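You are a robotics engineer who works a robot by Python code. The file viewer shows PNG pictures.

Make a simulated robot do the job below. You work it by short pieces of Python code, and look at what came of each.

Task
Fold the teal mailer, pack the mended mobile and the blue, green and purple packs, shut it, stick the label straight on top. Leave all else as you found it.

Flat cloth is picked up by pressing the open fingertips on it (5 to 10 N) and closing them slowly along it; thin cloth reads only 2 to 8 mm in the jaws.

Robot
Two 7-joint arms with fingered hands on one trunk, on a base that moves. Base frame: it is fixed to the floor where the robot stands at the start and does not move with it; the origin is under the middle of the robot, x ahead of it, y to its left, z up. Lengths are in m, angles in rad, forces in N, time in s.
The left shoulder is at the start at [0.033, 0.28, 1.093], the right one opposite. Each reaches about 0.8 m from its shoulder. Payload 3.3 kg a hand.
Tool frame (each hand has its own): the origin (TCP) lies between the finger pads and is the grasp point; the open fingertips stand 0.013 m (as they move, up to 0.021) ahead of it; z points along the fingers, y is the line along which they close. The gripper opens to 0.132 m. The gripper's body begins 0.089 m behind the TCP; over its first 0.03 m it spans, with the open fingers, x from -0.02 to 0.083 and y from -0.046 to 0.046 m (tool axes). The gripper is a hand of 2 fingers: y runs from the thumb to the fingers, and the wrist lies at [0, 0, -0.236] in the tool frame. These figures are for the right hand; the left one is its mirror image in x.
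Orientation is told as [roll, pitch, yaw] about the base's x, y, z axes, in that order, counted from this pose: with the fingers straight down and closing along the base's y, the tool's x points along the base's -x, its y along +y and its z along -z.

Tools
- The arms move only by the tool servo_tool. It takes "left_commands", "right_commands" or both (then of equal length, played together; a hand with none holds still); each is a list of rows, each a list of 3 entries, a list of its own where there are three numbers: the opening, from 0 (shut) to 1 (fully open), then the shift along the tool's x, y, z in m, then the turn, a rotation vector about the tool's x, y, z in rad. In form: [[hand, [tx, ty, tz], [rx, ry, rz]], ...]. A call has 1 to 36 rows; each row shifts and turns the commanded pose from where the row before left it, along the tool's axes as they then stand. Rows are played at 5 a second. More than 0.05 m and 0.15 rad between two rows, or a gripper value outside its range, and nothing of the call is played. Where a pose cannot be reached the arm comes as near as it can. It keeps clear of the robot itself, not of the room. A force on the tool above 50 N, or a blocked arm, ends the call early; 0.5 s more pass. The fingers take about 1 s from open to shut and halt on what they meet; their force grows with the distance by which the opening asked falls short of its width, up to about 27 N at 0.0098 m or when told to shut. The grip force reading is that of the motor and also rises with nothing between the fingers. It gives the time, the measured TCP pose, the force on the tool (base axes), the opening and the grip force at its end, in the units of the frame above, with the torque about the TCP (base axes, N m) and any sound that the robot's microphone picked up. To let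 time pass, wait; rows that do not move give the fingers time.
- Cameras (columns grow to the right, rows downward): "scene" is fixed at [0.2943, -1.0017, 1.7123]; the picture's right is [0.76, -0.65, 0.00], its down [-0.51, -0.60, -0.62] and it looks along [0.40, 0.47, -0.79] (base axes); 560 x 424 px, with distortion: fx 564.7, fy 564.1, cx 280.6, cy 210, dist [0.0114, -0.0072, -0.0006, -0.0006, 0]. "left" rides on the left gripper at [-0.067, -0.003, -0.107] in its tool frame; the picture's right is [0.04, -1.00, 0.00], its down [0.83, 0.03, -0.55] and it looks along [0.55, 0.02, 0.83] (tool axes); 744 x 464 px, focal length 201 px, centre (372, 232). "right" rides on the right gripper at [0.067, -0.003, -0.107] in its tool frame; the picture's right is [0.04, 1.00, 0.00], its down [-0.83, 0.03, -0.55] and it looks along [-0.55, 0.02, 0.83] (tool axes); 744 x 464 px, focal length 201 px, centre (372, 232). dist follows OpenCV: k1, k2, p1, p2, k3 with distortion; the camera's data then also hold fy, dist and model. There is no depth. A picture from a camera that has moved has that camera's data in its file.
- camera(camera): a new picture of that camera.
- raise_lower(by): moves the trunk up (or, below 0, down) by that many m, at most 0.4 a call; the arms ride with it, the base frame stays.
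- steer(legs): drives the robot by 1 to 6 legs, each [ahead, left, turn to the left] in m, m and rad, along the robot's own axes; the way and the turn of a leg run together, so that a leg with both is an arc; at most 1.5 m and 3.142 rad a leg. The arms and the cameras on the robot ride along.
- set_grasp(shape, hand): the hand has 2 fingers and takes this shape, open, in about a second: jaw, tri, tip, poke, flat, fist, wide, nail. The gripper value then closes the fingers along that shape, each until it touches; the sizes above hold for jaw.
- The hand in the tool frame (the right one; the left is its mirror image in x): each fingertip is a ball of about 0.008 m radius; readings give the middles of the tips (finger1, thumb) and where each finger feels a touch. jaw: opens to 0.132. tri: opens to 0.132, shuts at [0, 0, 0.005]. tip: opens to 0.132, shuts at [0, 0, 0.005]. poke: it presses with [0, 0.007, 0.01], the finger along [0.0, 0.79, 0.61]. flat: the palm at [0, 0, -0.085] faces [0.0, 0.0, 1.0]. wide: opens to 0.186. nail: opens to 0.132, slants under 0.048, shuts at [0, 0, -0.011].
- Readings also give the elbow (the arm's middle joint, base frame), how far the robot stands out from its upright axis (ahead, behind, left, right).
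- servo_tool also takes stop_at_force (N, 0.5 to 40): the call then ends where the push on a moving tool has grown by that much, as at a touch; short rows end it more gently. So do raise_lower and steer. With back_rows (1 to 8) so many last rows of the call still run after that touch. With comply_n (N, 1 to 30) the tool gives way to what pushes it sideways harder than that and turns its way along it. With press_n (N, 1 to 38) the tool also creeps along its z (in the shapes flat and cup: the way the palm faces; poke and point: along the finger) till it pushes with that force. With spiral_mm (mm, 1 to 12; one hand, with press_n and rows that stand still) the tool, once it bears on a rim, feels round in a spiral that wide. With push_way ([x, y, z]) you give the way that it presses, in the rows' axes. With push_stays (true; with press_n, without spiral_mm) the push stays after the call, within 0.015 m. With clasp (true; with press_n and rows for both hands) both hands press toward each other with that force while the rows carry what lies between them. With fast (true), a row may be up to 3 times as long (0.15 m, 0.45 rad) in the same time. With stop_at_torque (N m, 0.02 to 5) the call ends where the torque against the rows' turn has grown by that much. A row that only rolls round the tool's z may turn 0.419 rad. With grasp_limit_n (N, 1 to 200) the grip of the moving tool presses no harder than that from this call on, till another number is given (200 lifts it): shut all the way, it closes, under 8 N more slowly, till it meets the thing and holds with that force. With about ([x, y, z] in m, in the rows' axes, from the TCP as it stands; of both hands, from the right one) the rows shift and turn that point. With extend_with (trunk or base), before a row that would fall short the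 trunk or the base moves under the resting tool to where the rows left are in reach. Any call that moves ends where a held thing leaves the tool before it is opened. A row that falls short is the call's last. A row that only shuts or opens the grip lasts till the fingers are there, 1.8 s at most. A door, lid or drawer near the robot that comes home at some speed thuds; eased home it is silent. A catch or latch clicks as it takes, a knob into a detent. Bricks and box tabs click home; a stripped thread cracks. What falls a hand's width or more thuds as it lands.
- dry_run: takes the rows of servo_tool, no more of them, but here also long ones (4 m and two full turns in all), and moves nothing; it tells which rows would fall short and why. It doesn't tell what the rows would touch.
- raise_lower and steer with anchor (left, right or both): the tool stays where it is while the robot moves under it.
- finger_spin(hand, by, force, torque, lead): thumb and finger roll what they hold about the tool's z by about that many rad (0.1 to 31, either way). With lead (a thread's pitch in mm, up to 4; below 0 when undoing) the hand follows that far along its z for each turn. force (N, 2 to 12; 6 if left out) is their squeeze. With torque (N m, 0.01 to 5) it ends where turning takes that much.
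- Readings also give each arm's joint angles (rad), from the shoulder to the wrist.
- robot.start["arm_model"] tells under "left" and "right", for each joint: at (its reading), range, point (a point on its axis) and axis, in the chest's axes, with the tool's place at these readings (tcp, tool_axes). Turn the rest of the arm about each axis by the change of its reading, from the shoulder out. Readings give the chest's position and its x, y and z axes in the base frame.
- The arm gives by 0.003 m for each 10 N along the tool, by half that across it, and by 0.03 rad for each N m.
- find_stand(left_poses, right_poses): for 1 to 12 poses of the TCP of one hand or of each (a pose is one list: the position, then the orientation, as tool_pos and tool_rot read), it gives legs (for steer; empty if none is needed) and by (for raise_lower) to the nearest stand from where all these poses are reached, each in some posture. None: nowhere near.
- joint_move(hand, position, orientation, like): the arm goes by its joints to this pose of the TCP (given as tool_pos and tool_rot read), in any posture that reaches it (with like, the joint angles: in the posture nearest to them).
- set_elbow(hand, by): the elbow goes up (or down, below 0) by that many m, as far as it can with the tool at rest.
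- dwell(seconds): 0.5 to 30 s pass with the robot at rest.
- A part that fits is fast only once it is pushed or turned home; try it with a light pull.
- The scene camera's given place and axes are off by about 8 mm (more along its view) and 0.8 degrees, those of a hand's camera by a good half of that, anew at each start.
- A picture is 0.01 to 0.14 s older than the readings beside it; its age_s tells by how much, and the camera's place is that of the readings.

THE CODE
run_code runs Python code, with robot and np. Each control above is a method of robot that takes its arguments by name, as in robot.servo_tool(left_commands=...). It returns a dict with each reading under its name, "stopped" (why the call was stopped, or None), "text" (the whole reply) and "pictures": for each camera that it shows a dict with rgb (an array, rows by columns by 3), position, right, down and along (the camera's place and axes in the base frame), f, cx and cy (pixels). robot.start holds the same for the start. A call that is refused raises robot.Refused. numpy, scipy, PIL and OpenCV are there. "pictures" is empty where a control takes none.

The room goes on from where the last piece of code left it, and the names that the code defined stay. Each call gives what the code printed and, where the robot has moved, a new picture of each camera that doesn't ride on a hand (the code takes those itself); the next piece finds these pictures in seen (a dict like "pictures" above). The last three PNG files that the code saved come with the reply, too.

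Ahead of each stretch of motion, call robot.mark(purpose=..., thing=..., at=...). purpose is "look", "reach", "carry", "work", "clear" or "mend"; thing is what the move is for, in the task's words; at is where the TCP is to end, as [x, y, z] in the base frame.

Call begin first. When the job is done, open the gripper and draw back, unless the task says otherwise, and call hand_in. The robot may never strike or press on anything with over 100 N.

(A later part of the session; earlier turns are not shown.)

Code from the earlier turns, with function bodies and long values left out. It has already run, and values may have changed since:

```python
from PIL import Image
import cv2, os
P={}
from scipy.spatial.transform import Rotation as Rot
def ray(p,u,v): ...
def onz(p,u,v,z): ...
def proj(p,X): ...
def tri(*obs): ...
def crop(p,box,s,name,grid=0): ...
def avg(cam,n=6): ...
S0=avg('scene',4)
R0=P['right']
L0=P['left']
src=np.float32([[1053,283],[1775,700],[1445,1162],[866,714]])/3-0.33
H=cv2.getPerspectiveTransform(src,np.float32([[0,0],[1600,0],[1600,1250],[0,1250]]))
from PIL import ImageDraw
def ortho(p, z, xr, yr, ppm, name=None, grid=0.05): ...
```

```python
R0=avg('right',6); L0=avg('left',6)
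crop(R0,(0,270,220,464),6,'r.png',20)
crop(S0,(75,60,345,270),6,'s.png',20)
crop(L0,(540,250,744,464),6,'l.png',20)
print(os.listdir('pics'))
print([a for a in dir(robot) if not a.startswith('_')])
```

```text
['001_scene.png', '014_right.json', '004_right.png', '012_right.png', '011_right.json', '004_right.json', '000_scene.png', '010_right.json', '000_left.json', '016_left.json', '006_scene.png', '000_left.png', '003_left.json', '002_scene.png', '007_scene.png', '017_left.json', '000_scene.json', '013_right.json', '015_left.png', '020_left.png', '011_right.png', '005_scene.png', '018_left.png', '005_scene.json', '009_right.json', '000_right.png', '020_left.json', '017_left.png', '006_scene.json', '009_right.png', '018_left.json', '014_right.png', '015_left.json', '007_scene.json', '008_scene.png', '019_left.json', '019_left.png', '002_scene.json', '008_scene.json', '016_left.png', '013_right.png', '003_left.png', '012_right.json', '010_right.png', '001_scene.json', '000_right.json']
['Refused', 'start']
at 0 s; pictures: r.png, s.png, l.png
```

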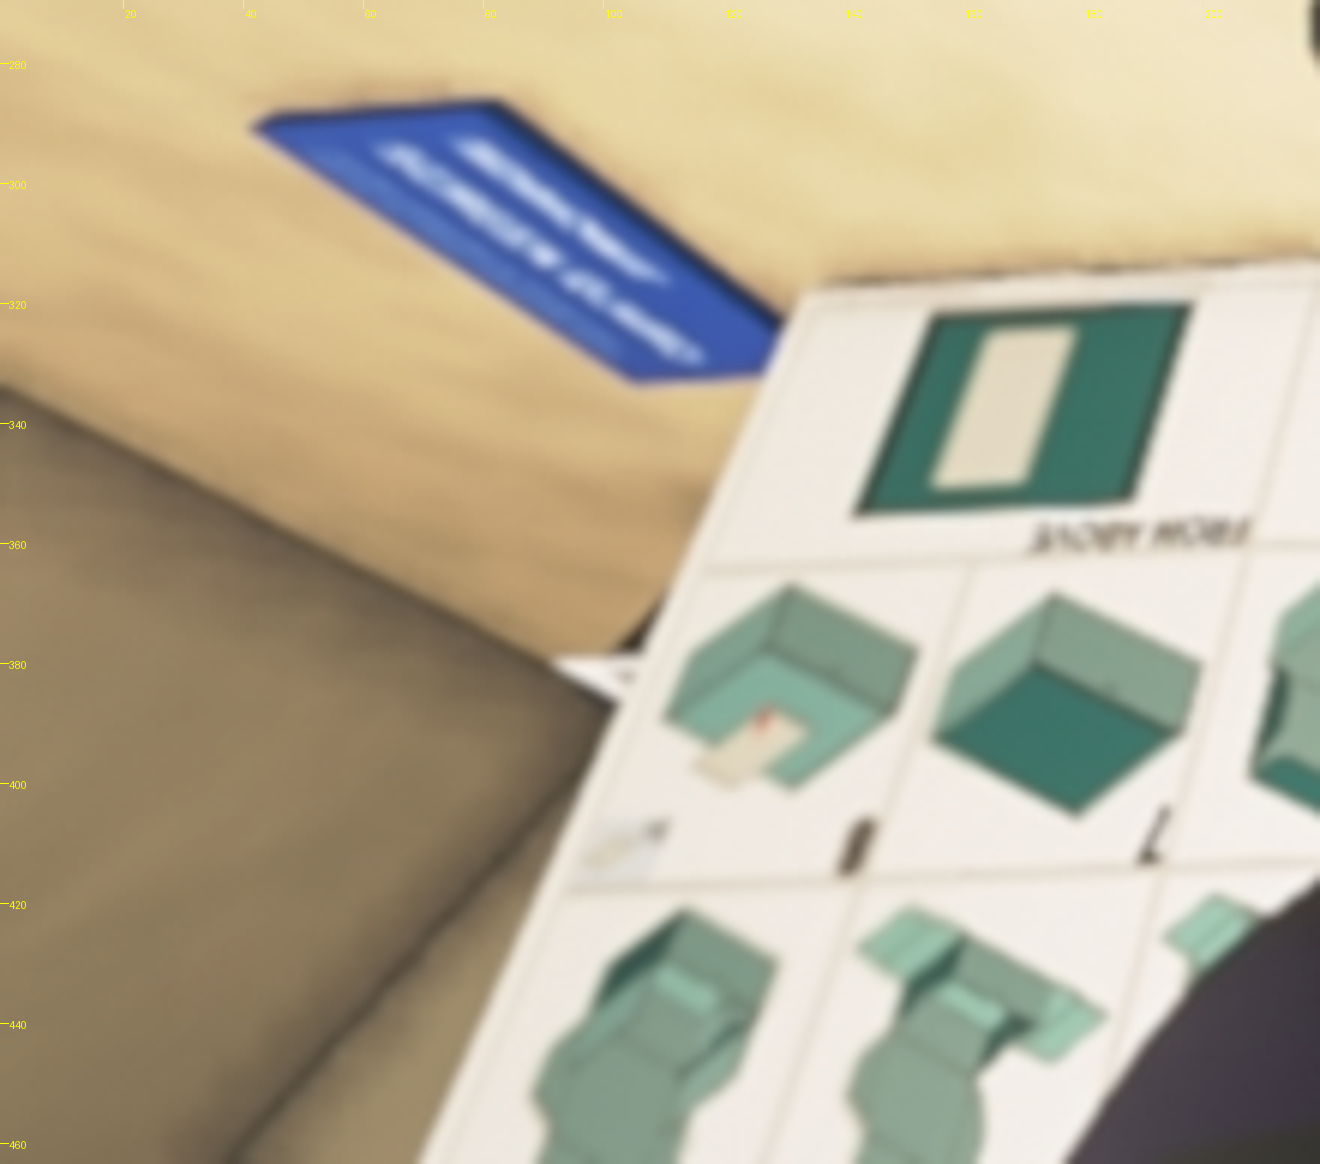

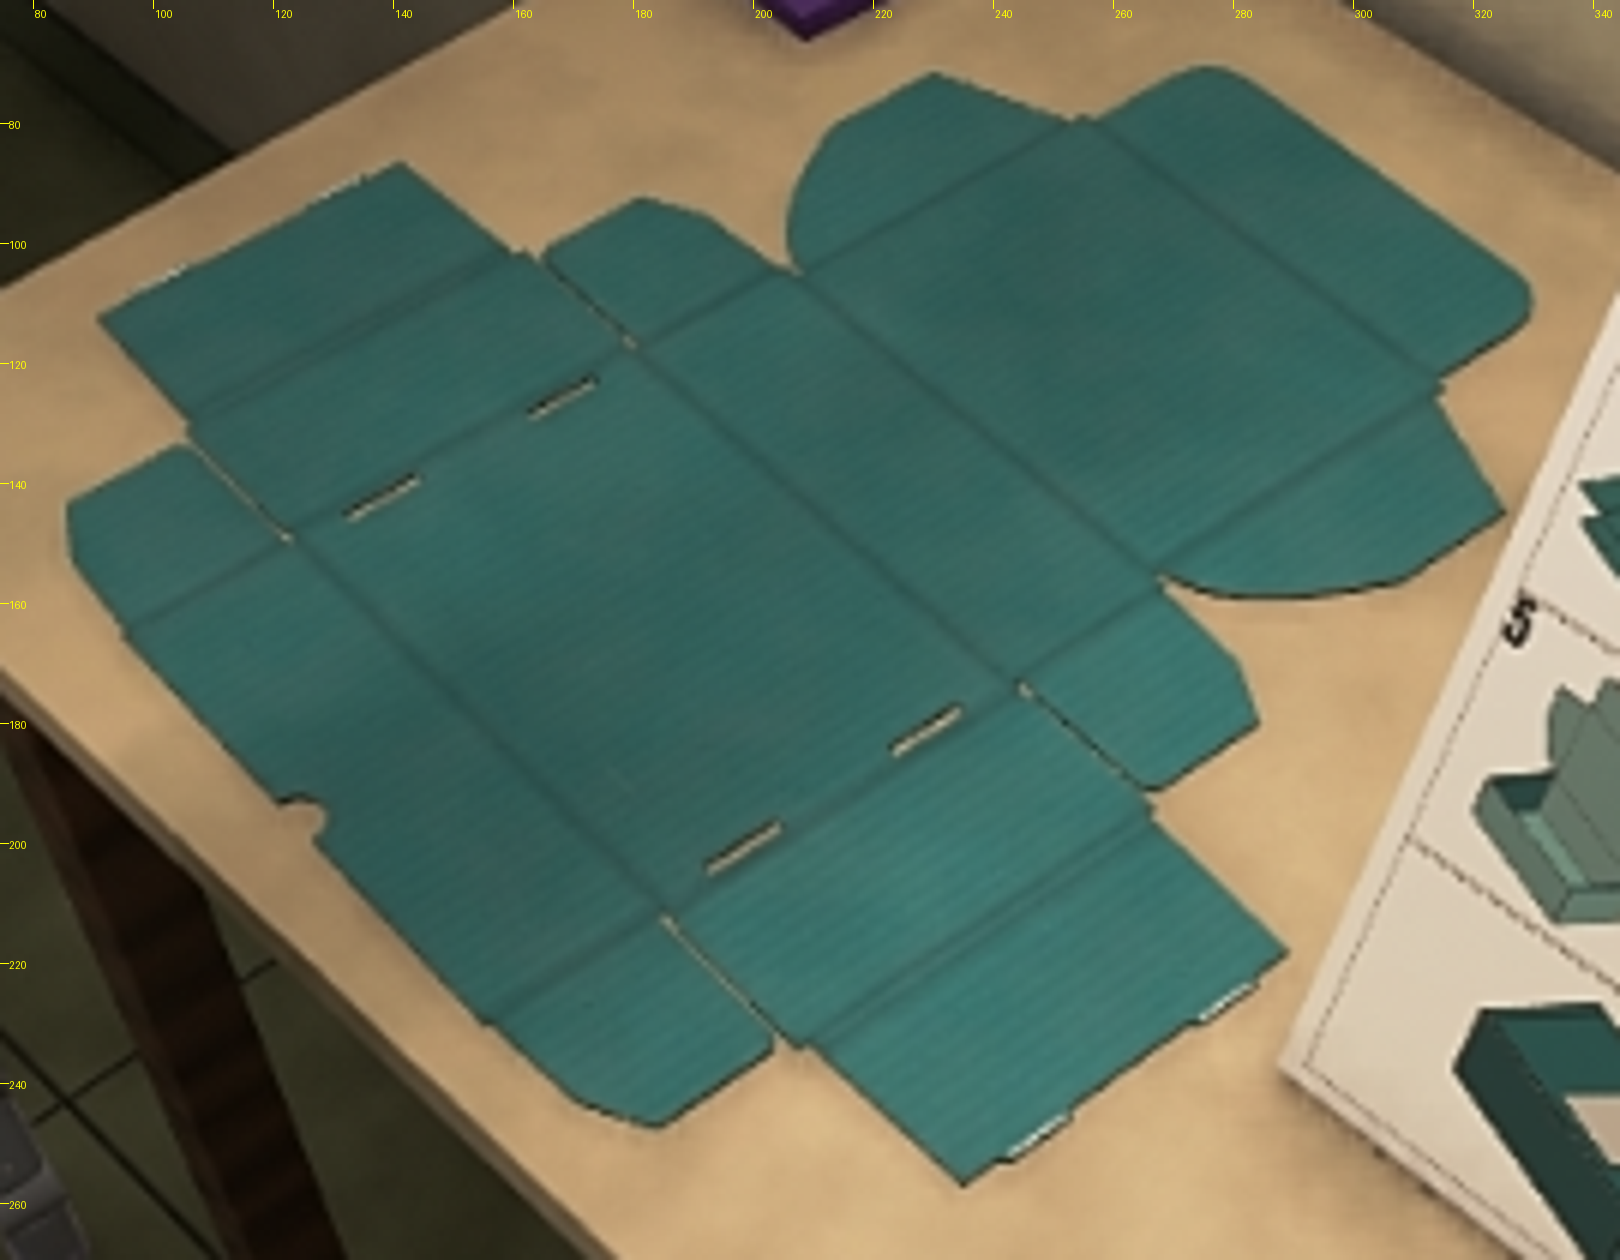

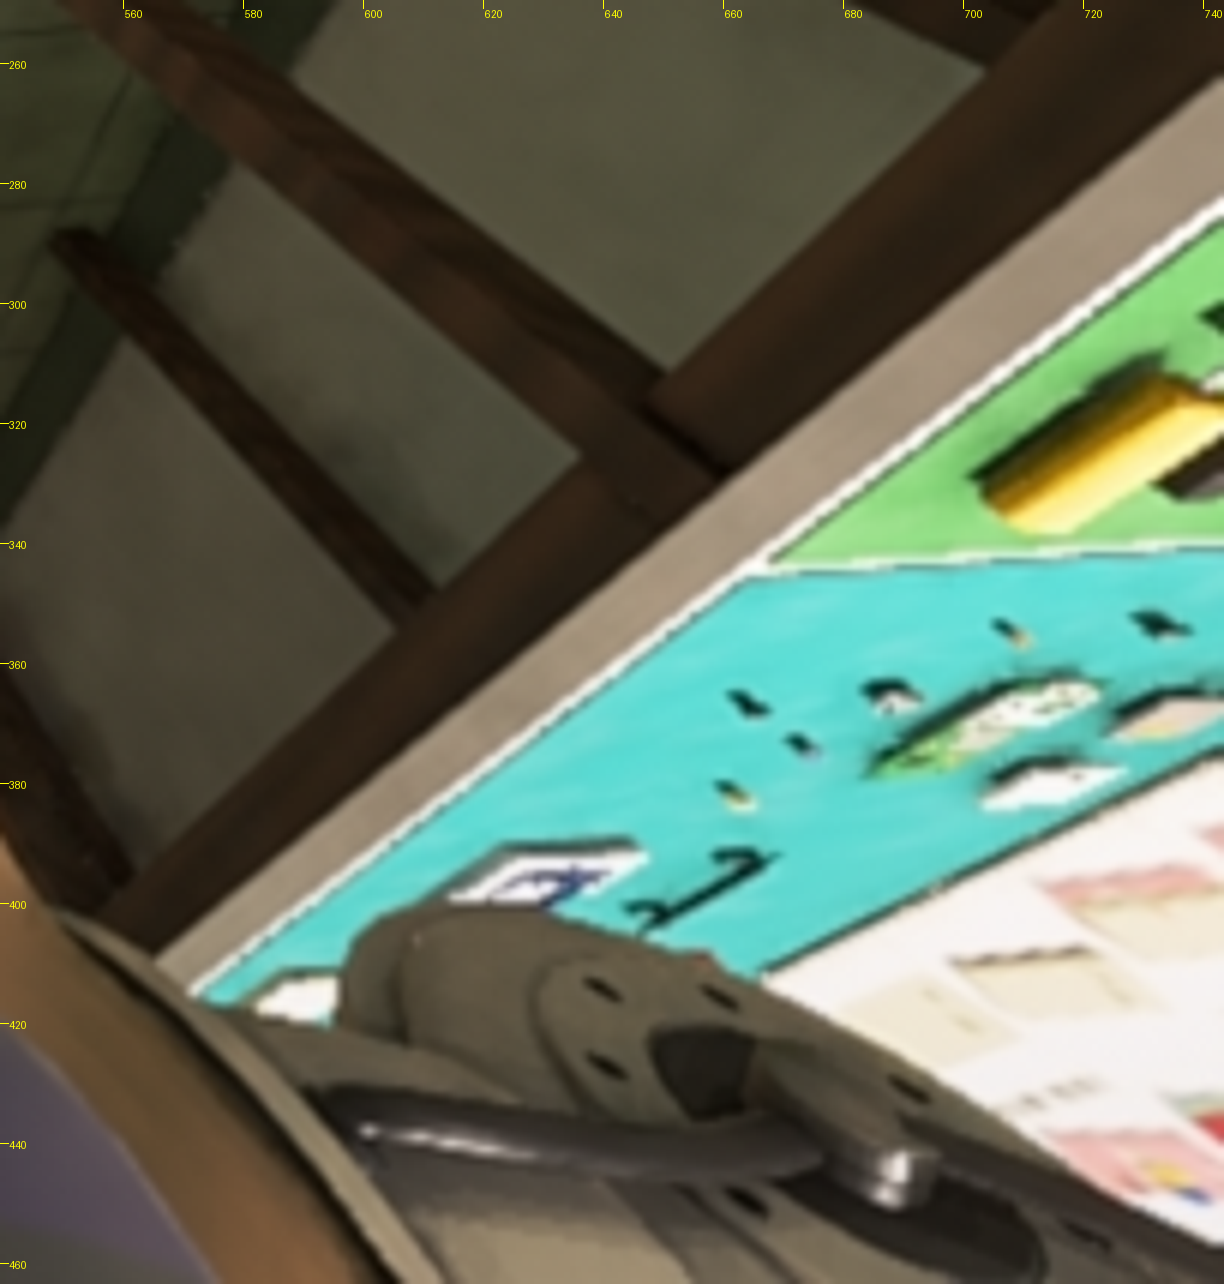

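```python
AM=robot.start['arm_model']
R_0=np.diag([-1.,1,-1])
def rot2R(r): return Rot.from_euler('xyz',r).as_matrix()@R_0
def R2rot(R): return Rot.from_matrix(R@R_0.T).as_euler('xyz')
def rodr(a,t):
    K=np.array([[0,-a[2],a[1]],[a[2],0,-a[0]],[-a[1],a[0],0]]); return np.eye(3)+np.sin(t)*K+(1-np.cos(t))*K@K
ARM={}
for h in AM:
    m=AM[h]; ax=np.array(m['axis']); ax/=np.linalg.norm(ax,axis=1)[:,None]
    ARM[h]=dict(q0=np.array(m['at']),lim=np.array(m['range']),pt=np.array(m['point']),ax=ax,tcp=np.array(m['tcp']),R=Rot.from_matrix(np.array(m['tool_axes']).T).as_matrix())
def fk(h,q,ch):
    a=ARM[h]; R=ch[1].copy(); t=ch[0].copy(); pts=[];axs=[]
    for i in range(7):
        pts.append(R@a['pt'][i]+t); axs.append(R@a['ax'][i])
        Ri=rodr(a['ax'][i],q[i]-a['q0'][i]); t=t+R@(a['pt'][i]-Ri@a['pt'][i]); R=R@Ri
    return R@a['tcp']+t,R@a['R'],np.array(pts),np.array(axs)
def chest(r): return (np.array(r['chest position']),np.array(r['chest axes']).T)
def ik(h,p,R,ch,q,it=60,marg=0.03):
    a=ARM[h]; lo=a['lim'][:,0]+marg; hi=a['lim'][:,1]-marg; q=np.clip(np.array(q,float),lo,hi)
    for k in range(it):
        P_,R_,pts,axs=fk(h,q,ch)
        e=np.r_[p-P_,0.25*Rot.from_matrix(R@R_.T).as_rotvec()]
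        if np.linalg.norm(e)<2e-4: break
        J=np.vstack([np.cross(axs,P_-pts).T,0.25*axs.T]); w=np.ones(7)
        for _ in range(3):
            Jw=J*w; dq=Jw.T@np.linalg.solve(Jw@Jw.T+2e-4*np.eye(6),e)
            blk=((q<=lo+1e-6)&(dq<0))|((q>=hi-1e-6)&(dq>0))
            if not blk.any(): break
            w[blk]=0
        n=np.abs(dq).max(); 
        if n>0.3: dq*=0.3/n
        q=np.clip(q+dq,lo,hi)
    return q,np.linalg.norm(e)
st=robot.start; ch=chest(st)
for h in ARM:
    p,R,pts,axs=fk(h,st[h+'_joint angles'],ch); print(h,p,R2rot(R)); print(pts)
    p,R,pts,axs=fk(h,np.zeros(7),(np.zeros(3),np.eye(3))); print('zero',p);print(np.c_[pts,axs])
print('leg',onz(S0,415/3,938/3,0),onz(R0,893/2,300/2,0),'bench leg',onz(R0,578/2,275/2,0))
print('mat corner',tri((S0,890/3,1163/3),(R0,343/2,487/2)))
print('base',[onz(L0,u/2,v/2,0.25) for u,v in [(626,285),(853,285),(740,246)]],[onz(R0,u/2,v/2,0.25) for u,v in [(830,100),(950,172)]])
print('card',tri((S0,866/3,714/3),(R0,620/2,620/2)),tri((S0,1445/3,1162/3),(R0,133,318)))
for z in (0.83,0.86,0.9): print('label',onz(R0,91.5,379,z))
print('wall',tri((S0,1547/3,1128/3),(R0,131,331)))
```

```text
left [ 0.2809 -0.0086  1.0123] [-0.0003 -0.0026  0.0005]
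[[ 0.0337  0.2137  1.0939]
 [ 0.0337  0.2797  1.0939]
 [ 0.0931  0.2645  1.156 ]
 [ 0.2286  0.2011  1.2975]
 [ 0.2305  0.0011  1.298 ]
 [ 0.2803 -0.0085  1.2486]
 [ 0.2804 -0.0085  1.1936]]
zero [ 0.0192  0.2808 -0.796 ]
[[ 0.0164  0.2162  0.0004 -0.0001 -1.      0.0018]
 [ 0.0164  0.2822  0.0003  1.     -0.      0.0033]
 [ 0.0167  0.2821 -0.087  -0.0034  0.0018  1.    ]
 [ 0.0457  0.2817 -0.2908  0.     -1.      0.0018]
 [ 0.0181  0.2813 -0.4889  1.      0.0001  0.0034]
 [ 0.0183  0.2812 -0.5597  0.0001 -1.      0.0018]
 [ 0.0186  0.2811 -0.6147 -0.0034  0.0018  1.    ]]
right [ 0.3686 -0.4017  1.0096] [-0.0019 -0.0019 -0.0002]
[[ 0.0336 -0.2146  1.0939]
 [ 0.0337 -0.2807  1.0939]
 [ 0.0605 -0.3302  1.1606]
 [ 0.1491 -0.4355  1.3136]
 [ 0.3339 -0.3616  1.2934]
 [ 0.3681 -0.4013  1.2459]
 [ 0.3682 -0.4013  1.1909]]
zero [ 0.019  -0.2798 -0.795 ]
[[ 0.0163 -0.2121  0.0012 -0.0001 -1.      0.0018]
 [ 0.0163 -0.2782  0.0013 -1.      0.0001 -0.0033]
 [ 0.0166 -0.2784 -0.086   0.0033 -0.0019 -1.    ]
 [ 0.0456 -0.2788 -0.2898 -0.0001 -1.      0.0019]
 [ 0.0179 -0.2791 -0.4878 -1.      0.0001 -0.0033]
 [ 0.0182 -0.2792 -0.5586 -0.0002 -1.      0.002 ]
 [ 0.0184 -0.2794 -0.6136  0.0033 -0.002  -1.    ]]
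leg [ 0.5092 -0.0061  0.    ] [ 0.5126 -0.0078  0.    ] bench leg [ 0.4838 -0.8186  0.    ]
mat corner (array([ 0.5337, -0.7615,  0.819 ]), [0.0037, 0.0037])
base [array([0.2137, 0.2313, 0.25  ]), array([ 0.1948, -0.222 ,  0.25  ]), array([0.2729, 0.0003, 0.25  ])] [array([ 0.1685, -0.2721,  0.25  ]), array([ 0.2539, -0.0491,  0.25  ])]
card (array([ 0.7111, -0.5331,  0.8263]), [0.0022, 0.0022]) (array([ 0.7559, -0.9542,  0.8275]), [0.0022, 0.0022])
label [ 1.1011 -1.2907  0.83  ]
label [ 1.0166 -1.1968  0.86  ]
label [ 0.904  -1.0716  0.9   ]
wall (array([ 0.805 , -0.9798,  0.8347]), [0.0015, 0.0015])
at 0 s; pictures: none, as the robot has not moved
```

```python
def toolcam(h):
    s=1 if h=='right' else -1
    p=robot.start['pictures'].get(h) or P[h]
    R=rot2R(st[h+'_tool_rot']); t=np.array(st[h+'_tool_pos'])
    return dict(position=R.T@(p['position']-t),right=R.T@p['right'],down=R.T@p['down'],along=R.T@p['along'],f=p['f'],cx=p['cx'],cy=p['cy'])
TC={h:toolcam(h) for h in ARM}; print(TC)
def onx(p,u,v,x):
    o,d=ray(p,u,v); return o+d*(x-o[0])/d[0]
for nm,u,v,x in [('tip',522,437,0),('j3',498,448,0.009),('j2',490,528,0.011),('j1',565,790,0.0),('tipf',985,452,0),('j3f',1020,465,.009),('j2f',1056,547,.011),('j1f',1030,780,0.0),('prox in',625,720,0.004),('prox out',468,800,0.008)]:
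    print(nm,onx(TC['right'],u/2,v/2,x))
crop(S0,(0,70,130,290),6,'s.png',20)
crop(L0,(170,190,570,420),4,'l.png',20)
pr=lambda *a: list(a)
for poses in ([[0.78,-0.40,0.85,0,0,0],[0.52,-0.3,0.85,0,0,0]],[[1.0,-1.15,0.9,0,-1.0,-0.5]],[[0.98,-0.45,0.84,0,0,0]],[[0.93,0.03,0.84,0,0,0]],[[0.72,-1.04,0.84,0,0,0]],[[0.95,-1.1,0.88,0,0,0]]):
    try: print(poses,robot.find_stand(right_poses=poses)['text'])
    except Exception as e: print(e)
```

```text
{'left': {'position': array([-0.0679, -0.0017, -0.109 ]), 'right': array([ 0.0418, -0.9992,  0.0007]), 'down': array([ 0.8324,  0.0345, -0.5532]), 'along': array([0.5527, 0.0238, 0.833 ]), 'f': 201.2, 'cx': 372.0, 'cy': 232.0}, 'right': {'position': array([ 0.0678, -0.0031, -0.1072]), 'right': array([0.0392, 0.9993, 0.0009]), 'down': array([-0.8321,  0.0331, -0.5536]), 'along': array([-0.5532,  0.0211,  0.8328]), 'f': 201.2, 'cx': 372.0, 'cy': 232.0}}
tip [ 0.     -0.0726  0.0064]
j3 [ 0.009  -0.0669 -0.0148]
j2 [ 0.011  -0.0514 -0.0476]
j1 [ 0.     -0.0247 -0.0863]
tipf [0.    0.08  0.007]
j3f [ 0.009   0.0756 -0.0146]
j2f [ 0.011   0.0626 -0.0483]
j1f [ 0.      0.0405 -0.0842]
prox in [ 0.004  -0.0178 -0.0792]
prox out [ 0.008  -0.0329 -0.0898]
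[[0.78, -0.4, 0.85, 0, 0, 0], [0.52, -0.3, 0.85, 0, 0, 0]] legs: [[0.225, -0.15, 0.0], [0.0, 0.0, 0.262]]
by: -0.1
[[1.0, -1.15, 0.9, 0, -1.0, -0.5]] legs: [[0.3, -0.525, 0.0], [0.0, 0.0, 0.524]]
by: -0.1
[[0.98, -0.45, 0.84, 0, 0, 0]] legs: [[0.375, -0.3, 0.0], [0.0, 0.0, 0.524]]
by: 0.0
[[0.93, 0.03, 0.84, 0, 0, 0]] legs: [[0.375, 0.3, 0.0], [0.0, 0.0, 0.262]]
by: 0.0
[[0.72, -1.04, 0.84, 0, 0, 0]] legs: [[0.375, -0.45, 0.0]]
by: 0.0
[[0.95, -1.1, 0.88, 0, 0, 0]] legs: None
by: None
at 0 s; pictures: scene, s.png, l.png
```

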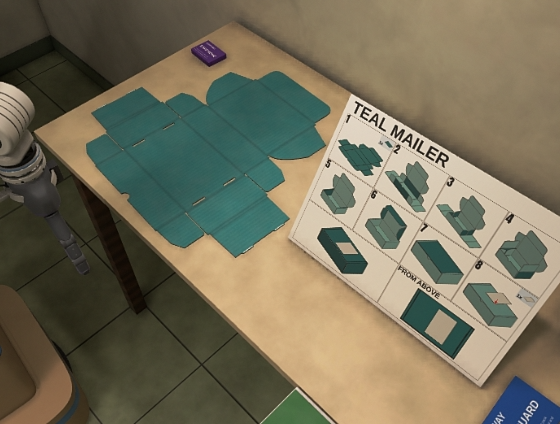

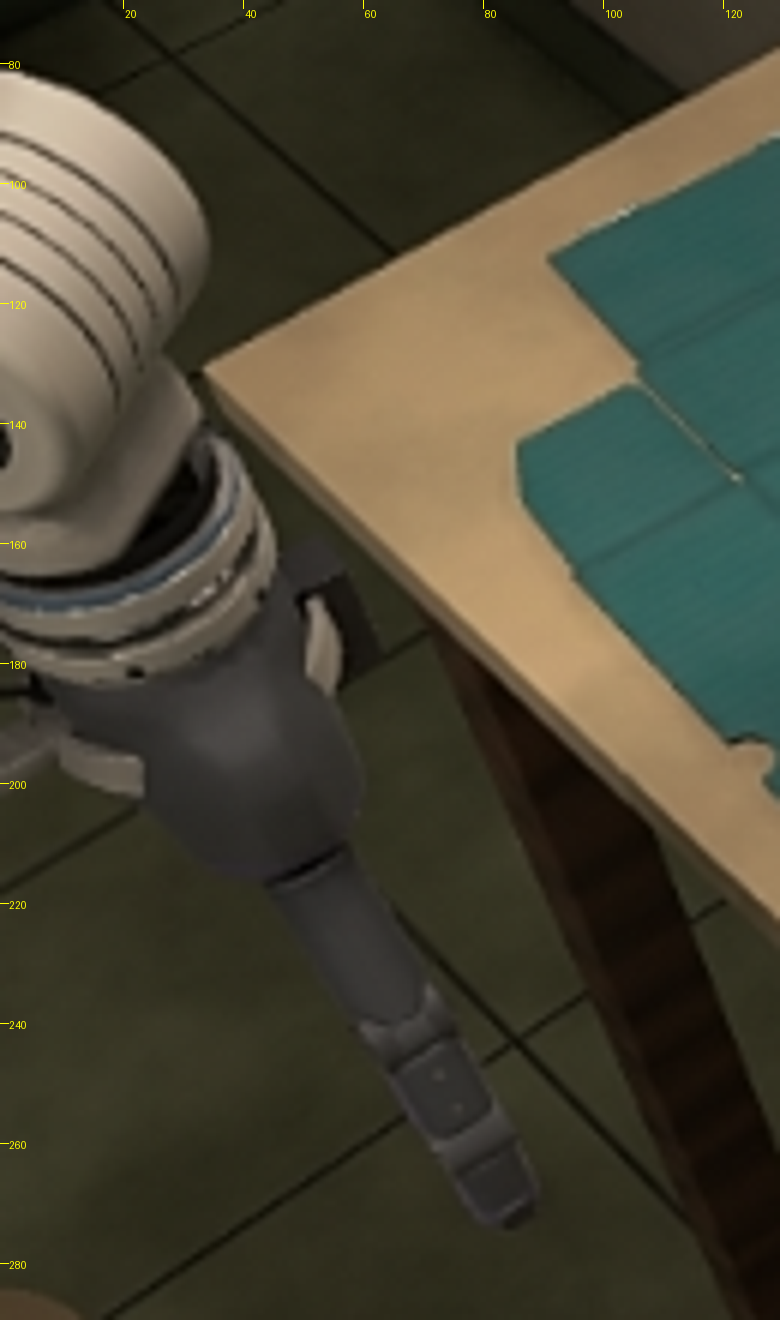

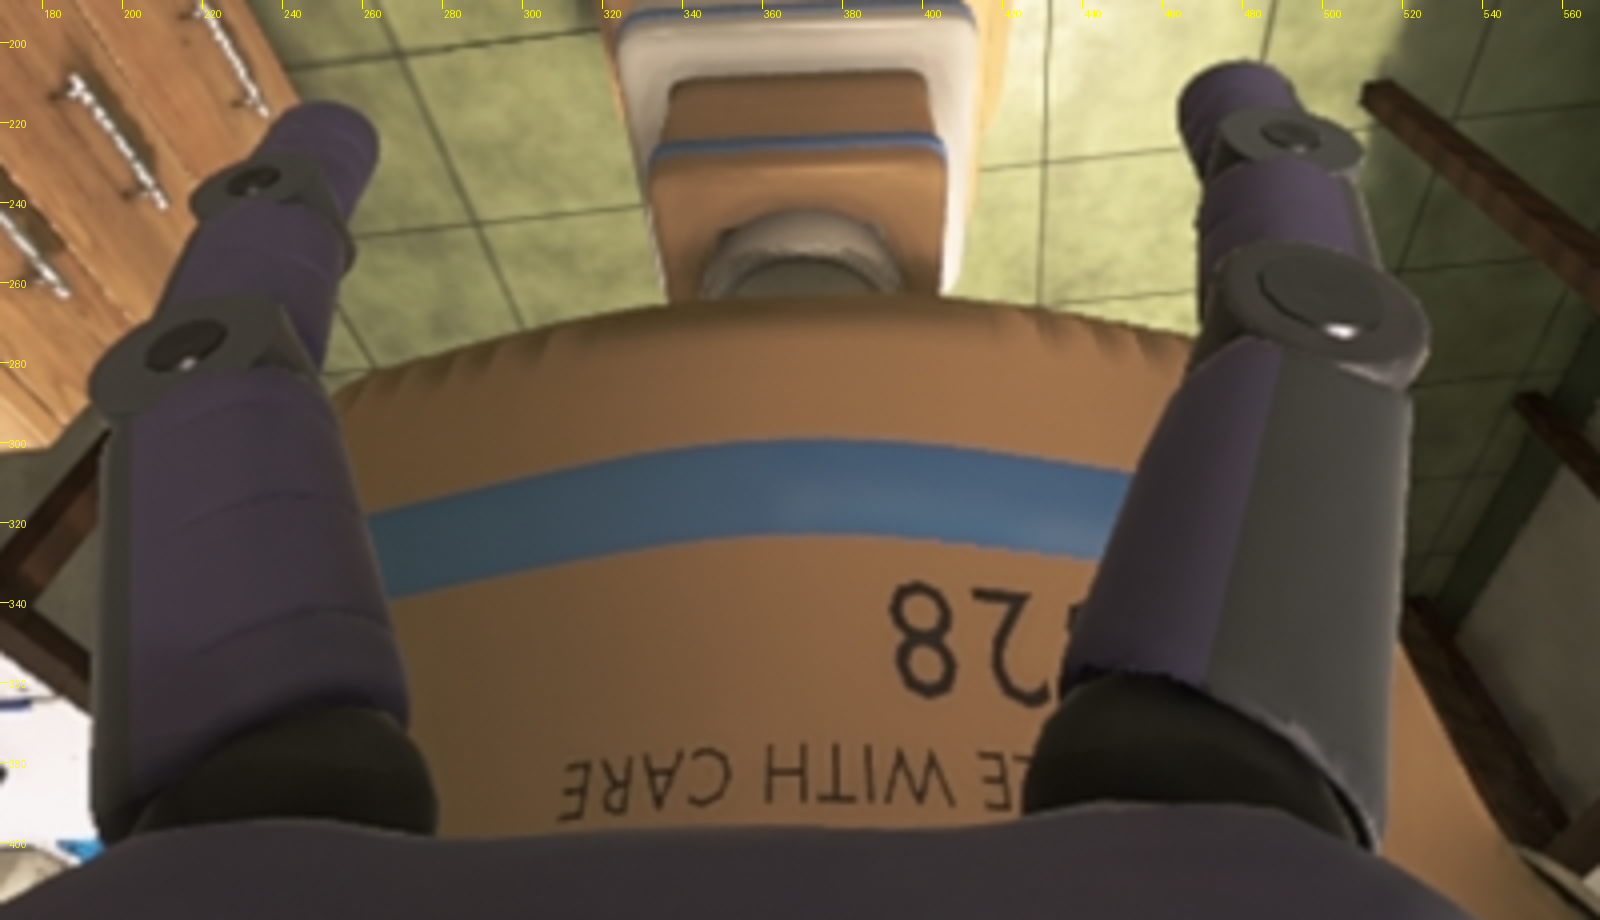

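```python
def unit(v): v=np.array(v,float); return v/np.linalg.norm(v)
def Rzy(z,y):
    z=unit(z); y=np.array(y,float); y=unit(y-z*(y@z)); return np.stack([np.cross(y,z),y,z],1)
def Rz(a): return rodr([0,0,1],a)
def Rx(a): return rodr([1,0,0],a)
def Ry(a): return rodr([0,1,0],a)
D=np.radians
def chest_at(x,y,hd,dz,pitch=0.067):
    return (np.array([x,y,1.094+dz])+Rz(hd)@np.array([0.0146,0,0]),Rz(hd)@Ry(pitch))
rng=np.random.default_rng(0)
def margin(h,q):
    l=ARM[h]['lim']; return np.minimum(q-l[:,0],l[:,1]-q).min()
SEEDS={'left':[[2.44,-0.17,-1.57,1.53,-1.43,0.8,-1.38],[0.5,0.5,0,1.3,0,-1.5,0],[0.8,1.0,-0.3,1.3,-0.8,-1,0],[1.2,0.8,-1,1.3,-1,-.5,0],[0.3,1.3,0.2,1.3,-1,-.5,1.5],[0.3,1.3,0.2,1.3,-1,-.5,-1.5]]}
SEEDS['right']=[[a[0],a[1],-a[2],a[3],a[4],a[5],-a[6]] for a in SEEDS['left']]
def sols(h,p,R,ch,n=10):
    out=[];l=ARM[h]['lim']
    for s in SEEDS[h]+[rng.uniform(l[:,0],l[:,1]) for i in range(n)]:
        q,e=ik(h,np.array(p),R,ch,s,40)
        if e<1e-3: out.append(q)
    return sorted(out,key=lambda q:-margin(h,q))
tests=[('left','back',[0.83,-0.07,0.84],Rzy([0.35,-0.35,-1],[0.7,-0.7,0])),
('left','back2',[0.83,-0.07,0.84],Rzy([0.35,-0.35,-1],[-0.7,0.7,0])),
('left','backup',[0.70,-0.13,0.97],Rzy([0.3,-1,-0.3],[1,0,0])),
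('left','front',[0.53,-0.17,0.84],Rzy([0.25,0,-1],[1,0,0])),
('left','side',[0.66,0.02,0.84],Rzy([0,-0.25,-1],[0,-1,0])),
('left','sidein',[0.66,-0.15,0.86],Rzy([0,0.3,-1],[1,0,0])),
('left','ears',[0.66,-0.08,0.87],Rzy([0,-1,-1],[1,0,0])),
('right','hold',[0.67,-0.28,0.84],Rzy([0.3,0.3,-1],[0,1,0])),
('right','side',[0.67,-0.5,0.84],Rzy([0,0.25,-1],[0,1,0])),
('right','sidein',[0.67,-0.32,0.86],Rzy([0,-0.3,-1],[1,0,0])),
('right','ears',[0.67,-0.4,0.87],Rzy([0,1,-1],[1,0,0]))]
for dz in (0,0.12,0.24):
    ch=chest_at(0.24,-0.30,0.026,dz); print('dz',dz)
    for h,nm,p,R in tests:
        s=sols(h,p,R,ch,6)
        print('  ',h,nm,len(s),(round(margin(h,s[0]),2),s[0].round(2),fk(h,s[0],ch)[2][3].round(2)) if s else None)
```

```text
dz 0
   left back 6 (np.float64(0.29), array([ 1.68,  0.41, -1.57,  0.9 , -1.18,  0.16,  1.29]), array([0.54, 0.08, 1.11]))
   left back2 9 (np.float64(0.51), array([ 1.8 ,  0.42, -1.89,  1.02, -0.96,  0.33, -1.65]), array([0.54, 0.08, 1.13]))
   left backup 4 (np.float64(0.44), array([ 0.93,  0.87, -0.53,  1.74, -1.02,  0.41,  2.52]), array([0.42, 0.2 , 0.98]))
   left front 1 (np.float64(0.13), array([ 2.16,  0.11, -1.88,  2.38, -1.18, -0.  , -2.51]), array([ 0.52, -0.01,  1.23]))
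   left side 10 (np.float64(0.22), array([ 1.99,  0.8 , -1.97,  1.59, -1.24,  0.42,  0.79]), array([0.47, 0.18, 1.16]))
   left sidein 4 (np.float64(0.08), array([ 2.1 , -0.17, -2.15,  1.28, -1.39,  0.56,  2.84]), array([ 0.53, -0.08,  1.21]))
   left ears 5 (np.float64(0.43), array([ 1.65,  0.93, -1.58,  1.6 , -1.03,  0.61,  2.39]), array([0.45, 0.2 , 1.1 ]))
   right hold 5 (np.float64(0.44), array([ 1.96,  0.04, -1.9 ,  1.68, -0.97, -0.02,  1.65]), array([ 0.56, -0.55,  1.18]))
   right side 6 (np.float64(0.22), array([ 1.89,  0.63, -1.8 ,  1.68, -1.24,  0.31,  1.12]), array([ 0.53, -0.72,  1.15]))
   right sidein 0 None
   right ears 5 (np.float64(0.36), array([ 1.52,  0.76, -1.39,  1.71, -1.01,  0.36,  2.64]), array([ 0.51, -0.75,  1.07]))
dz 0.12
   left back 11 (np.float64(0.46), array([ 1.41,  0.34, -1.48,  0.7 , -1.01,  0.07,  1.08]), array([0.54, 0.06, 1.15]))
   left back2 10 (np.float64(0.63), array([ 1.54,  0.36, -1.94,  0.86, -0.75,  0.28, -1.72]), array([0.54, 0.07, 1.18]))
   left backup 3 (np.float64(0.7), array([ 0.8 ,  0.88, -0.8 ,  1.58, -0.77,  0.49,  2.26]), array([0.41, 0.2 , 1.08]))
   left front 2 (np.float64(0.3), array([ 1.83, -0.02, -2.17,  2.21, -1.09, -0.39, -2.59]), array([ 0.55, -0.04,  1.26]))
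   left side 7 (np.float64(0.28), array([ 1.54,  0.79, -1.74,  1.44, -1.19,  0.16,  0.63]), array([0.48, 0.18, 1.19]))
   left sidein 3 (np.float64(0.12), array([ 1.76, -0.19, -2.16,  1.15, -1.35,  0.28,  2.84]), array([ 0.55, -0.09,  1.23]))
   left ears 4 (np.float64(0.49), array([ 1.3 ,  0.84, -1.48,  1.4 , -0.98,  0.49,  2.14]), array([0.46, 0.19, 1.14]))
   right hold 8 (np.float64(0.3), array([ 1.37,  0.08, -1.56,  1.46, -1.16, -0.48,  1.23]), array([ 0.56, -0.56,  1.14]))
   right side 4 (np.float64(0.22), array([ 1.45,  0.62, -1.58,  1.52, -1.25,  0.01,  0.91]), array([ 0.53, -0.72,  1.17]))
   right sidein 0 None
   right ears 4 (np.float64(0.5), array([ 1.18,  0.68, -1.3 ,  1.51, -0.97,  0.23,  2.33]), array([ 0.5 , -0.73,  1.11]))
dz 0.24
   left back 0 None
   left back2 0 None
   left backup 2 (np.float64(0.15), array([ 0.65,  0.48, -0.34,  0.9 , -1.31,  0.32,  1.48]), array([0.43, 0.11, 1.13]))
   left front 5 (np.float64(0.41), array([ 0.1 ,  0.23, -0.82,  1.91, -0.04, -1.6 ,  0.86]), array([0.29, 0.03, 1.05]))
   left side 8 (np.float64(0.51), array([ 1.26,  0.64, -1.77,  1.1 , -0.96,  0.14,  0.44]), array([0.49, 0.14, 1.24]))
   left sidein 8 (np.float64(0.23), array([ 0.65, -0.15, -0.49,  1.02, -0.57, -1.77,  1.03]), array([ 0.45, -0.07,  1.11]))
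   left ears 9 (np.float64(0.41), array([ 1.03,  0.58, -1.32,  0.84, -1.06,  0.48,  1.69]), array([0.48, 0.12, 1.19]))
   right hold 7 (np.float64(0.45), array([ 0.92,  0.04, -1.32,  1.13, -0.86, -0.71,  0.55]), array([ 0.5 , -0.56,  1.15]))
   right side 7 (np.float64(0.4), array([ 1.44,  0.43, -2.17,  1.28, -0.67,  0.16,  0.95]), array([ 0.55, -0.67,  1.27]))
   right sidein 0 None
   right ears 8 (np.float64(0.45), array([ 0.9 ,  0.46, -1.11,  1.02, -1.02,  0.18,  1.85]), array([ 0.49, -0.68,  1.16]))
at 0 s; pictures: none, as the robot has not moved
```

```python
SEEDS['right']=[list(a) for a in SEEDS['left']]
LAST=dict(robot.start)
def upd(r):
    global LAST
    for k,v in r.items():
        if k not in('pictures',): LAST[k]=v
    return r
def pose(h): return np.array(LAST[h+'_tool_pos']),rot2R(LAST[h+'_tool_rot'])
def brief(r,hands=('left','right')):
    print('t',r.get('t'),'stopped:',r.get('stopped'))
    for h in hands:
        if h+'_tool_pos' in r: print(' ',h,r[h+'_tool_pos'],r[h+'_tool_rot'],'F',r[h+'_force'],'gap',r[h+'_finger_gap'],'g',r[h+'_grasp_force'],'q',np.round(r[h+'_joint angles'],2))
    std=('t:','left_','right_','trunk travel','robot x','stands out','chest ')
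    for l in r['text'].split('\n'):
        if not l.startswith(std) or 'touch' in l or 'mean' in l: print('  >',l)
robot.mark(purpose='reach',thing='teal mailer',at=[0.60,-0.68,1.10])
r=upd(robot.raise_lower(by=0.10)); brief(r)
r=upd(robot.steer(legs=[[0.222,-0.285,0.031]])); print(r['text'])
R1=avg('right',3); L1=avg('left',3)
crop(R1,(0,0,744,464),2,'r.png',50); crop(L1,(0,0,744,464),2,'l.png',50)
```

```text
t 1.8 stopped: None
  left [0.2837, -0.0095, 1.1082] [0.001, 0.003, 0.0] F [-0.5, 0.7, 0.1] gap 0.1318 g 0.1 q [ 2.4  -0.18 -1.6   1.5  -1.43  0.8  -1.41]
  right [0.3722, -0.403, 1.1052] [0.002, 0.002, -0.002] F [-0.7, 0.2, 0.7] gap 0.1321 g 0.0 q [-0.38  2.56  0.46  1.68 -1.25  0.84  0.7 ]
t: 4.5
left_tool_pos: [0.5157, -0.287, 1.1081]
left_tool_rot: [0.003, 0.003, 0.03]
left_force: [0.9, -0.1, -0.1]
left_torque: [0.0, -0.01, -0.01]
left_finger_gap: 0.1318
left_grasp_force: 0.1
left_shape: jaw
left_fingertips: [[0.0009, 0.0745, 0.005], [-0.0001, -0.0753, 0.0059]]
left_joint angles: [2.402, -0.185, -1.6, 1.491, -1.433, 0.801, -1.421]
left_elbow: [0.4461, -0.0797, 1.398]
right_tool_pos: [0.6158, -0.676, 1.1036]
right_tool_rot: [0.003, 0.003, 0.03]
right_force: [0.8, 0.7, -0.2]
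right_torque: [-0.02, -0.02, -0.02]
right_finger_gap: 0.1321
right_grasp_force: 0.1
right_shape: jaw
right_fingertips: [[0.0005, 0.0752, 0.0046], [-0.0006, -0.0743, 0.0054]]
right_joint angles: [-0.384, 2.555, 0.459, 1.677, -1.248, 0.841, 0.696]
right_elbow: [0.3889, -0.7116, 1.4117]
trunk travel left (down, up): [-0.475, 0.286]
robot x, y, heading: [0.2324, -0.2855, 0.033]
stands out: [0.422, 0.308, 0.338, 0.509]
chest position: [0.2408, -0.2873, 1.1929]
chest axes: [[0.9991, 0.0314, -0.0293], [-0.0313, 0.9995, 0.0024], [0.0294, -0.0015, 0.9996]]
at 5 s; pictures: scene, r.png, l.png
```

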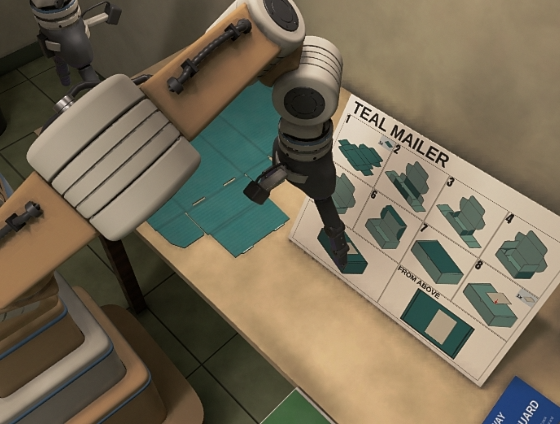

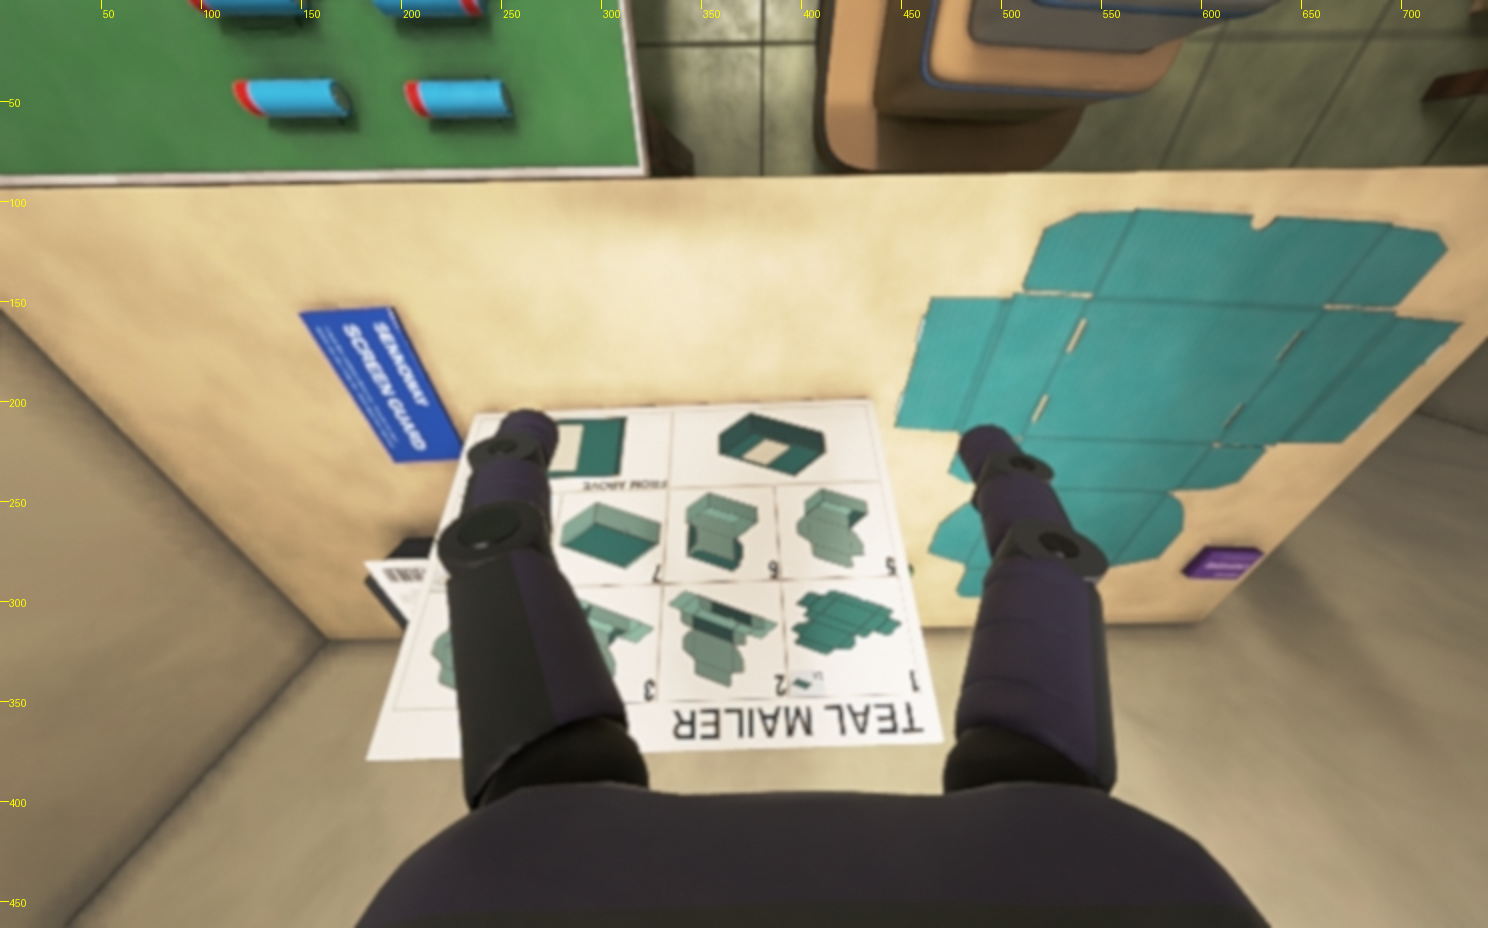

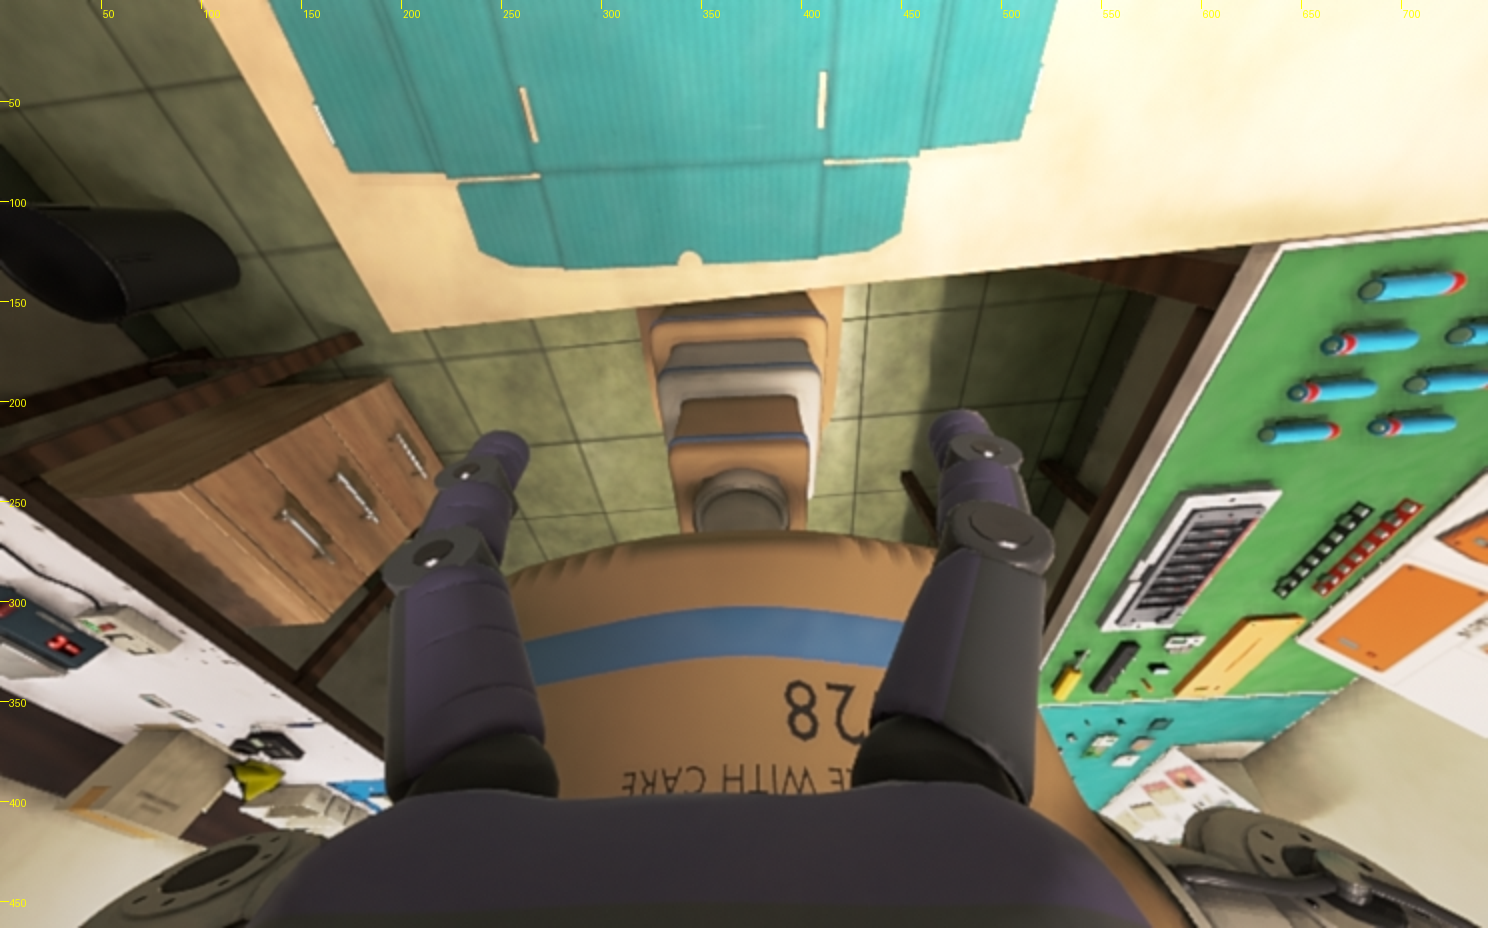

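```python
crop(L1,(65,0,275,150),7,'l.png',10); crop(R1,(435,90,744,310),5,'r.png',10); crop(R1,(140,140,260,330),6,'r2.png',10)
```

```text
at 5 s; pictures: l.png, r.png, r2.png
```

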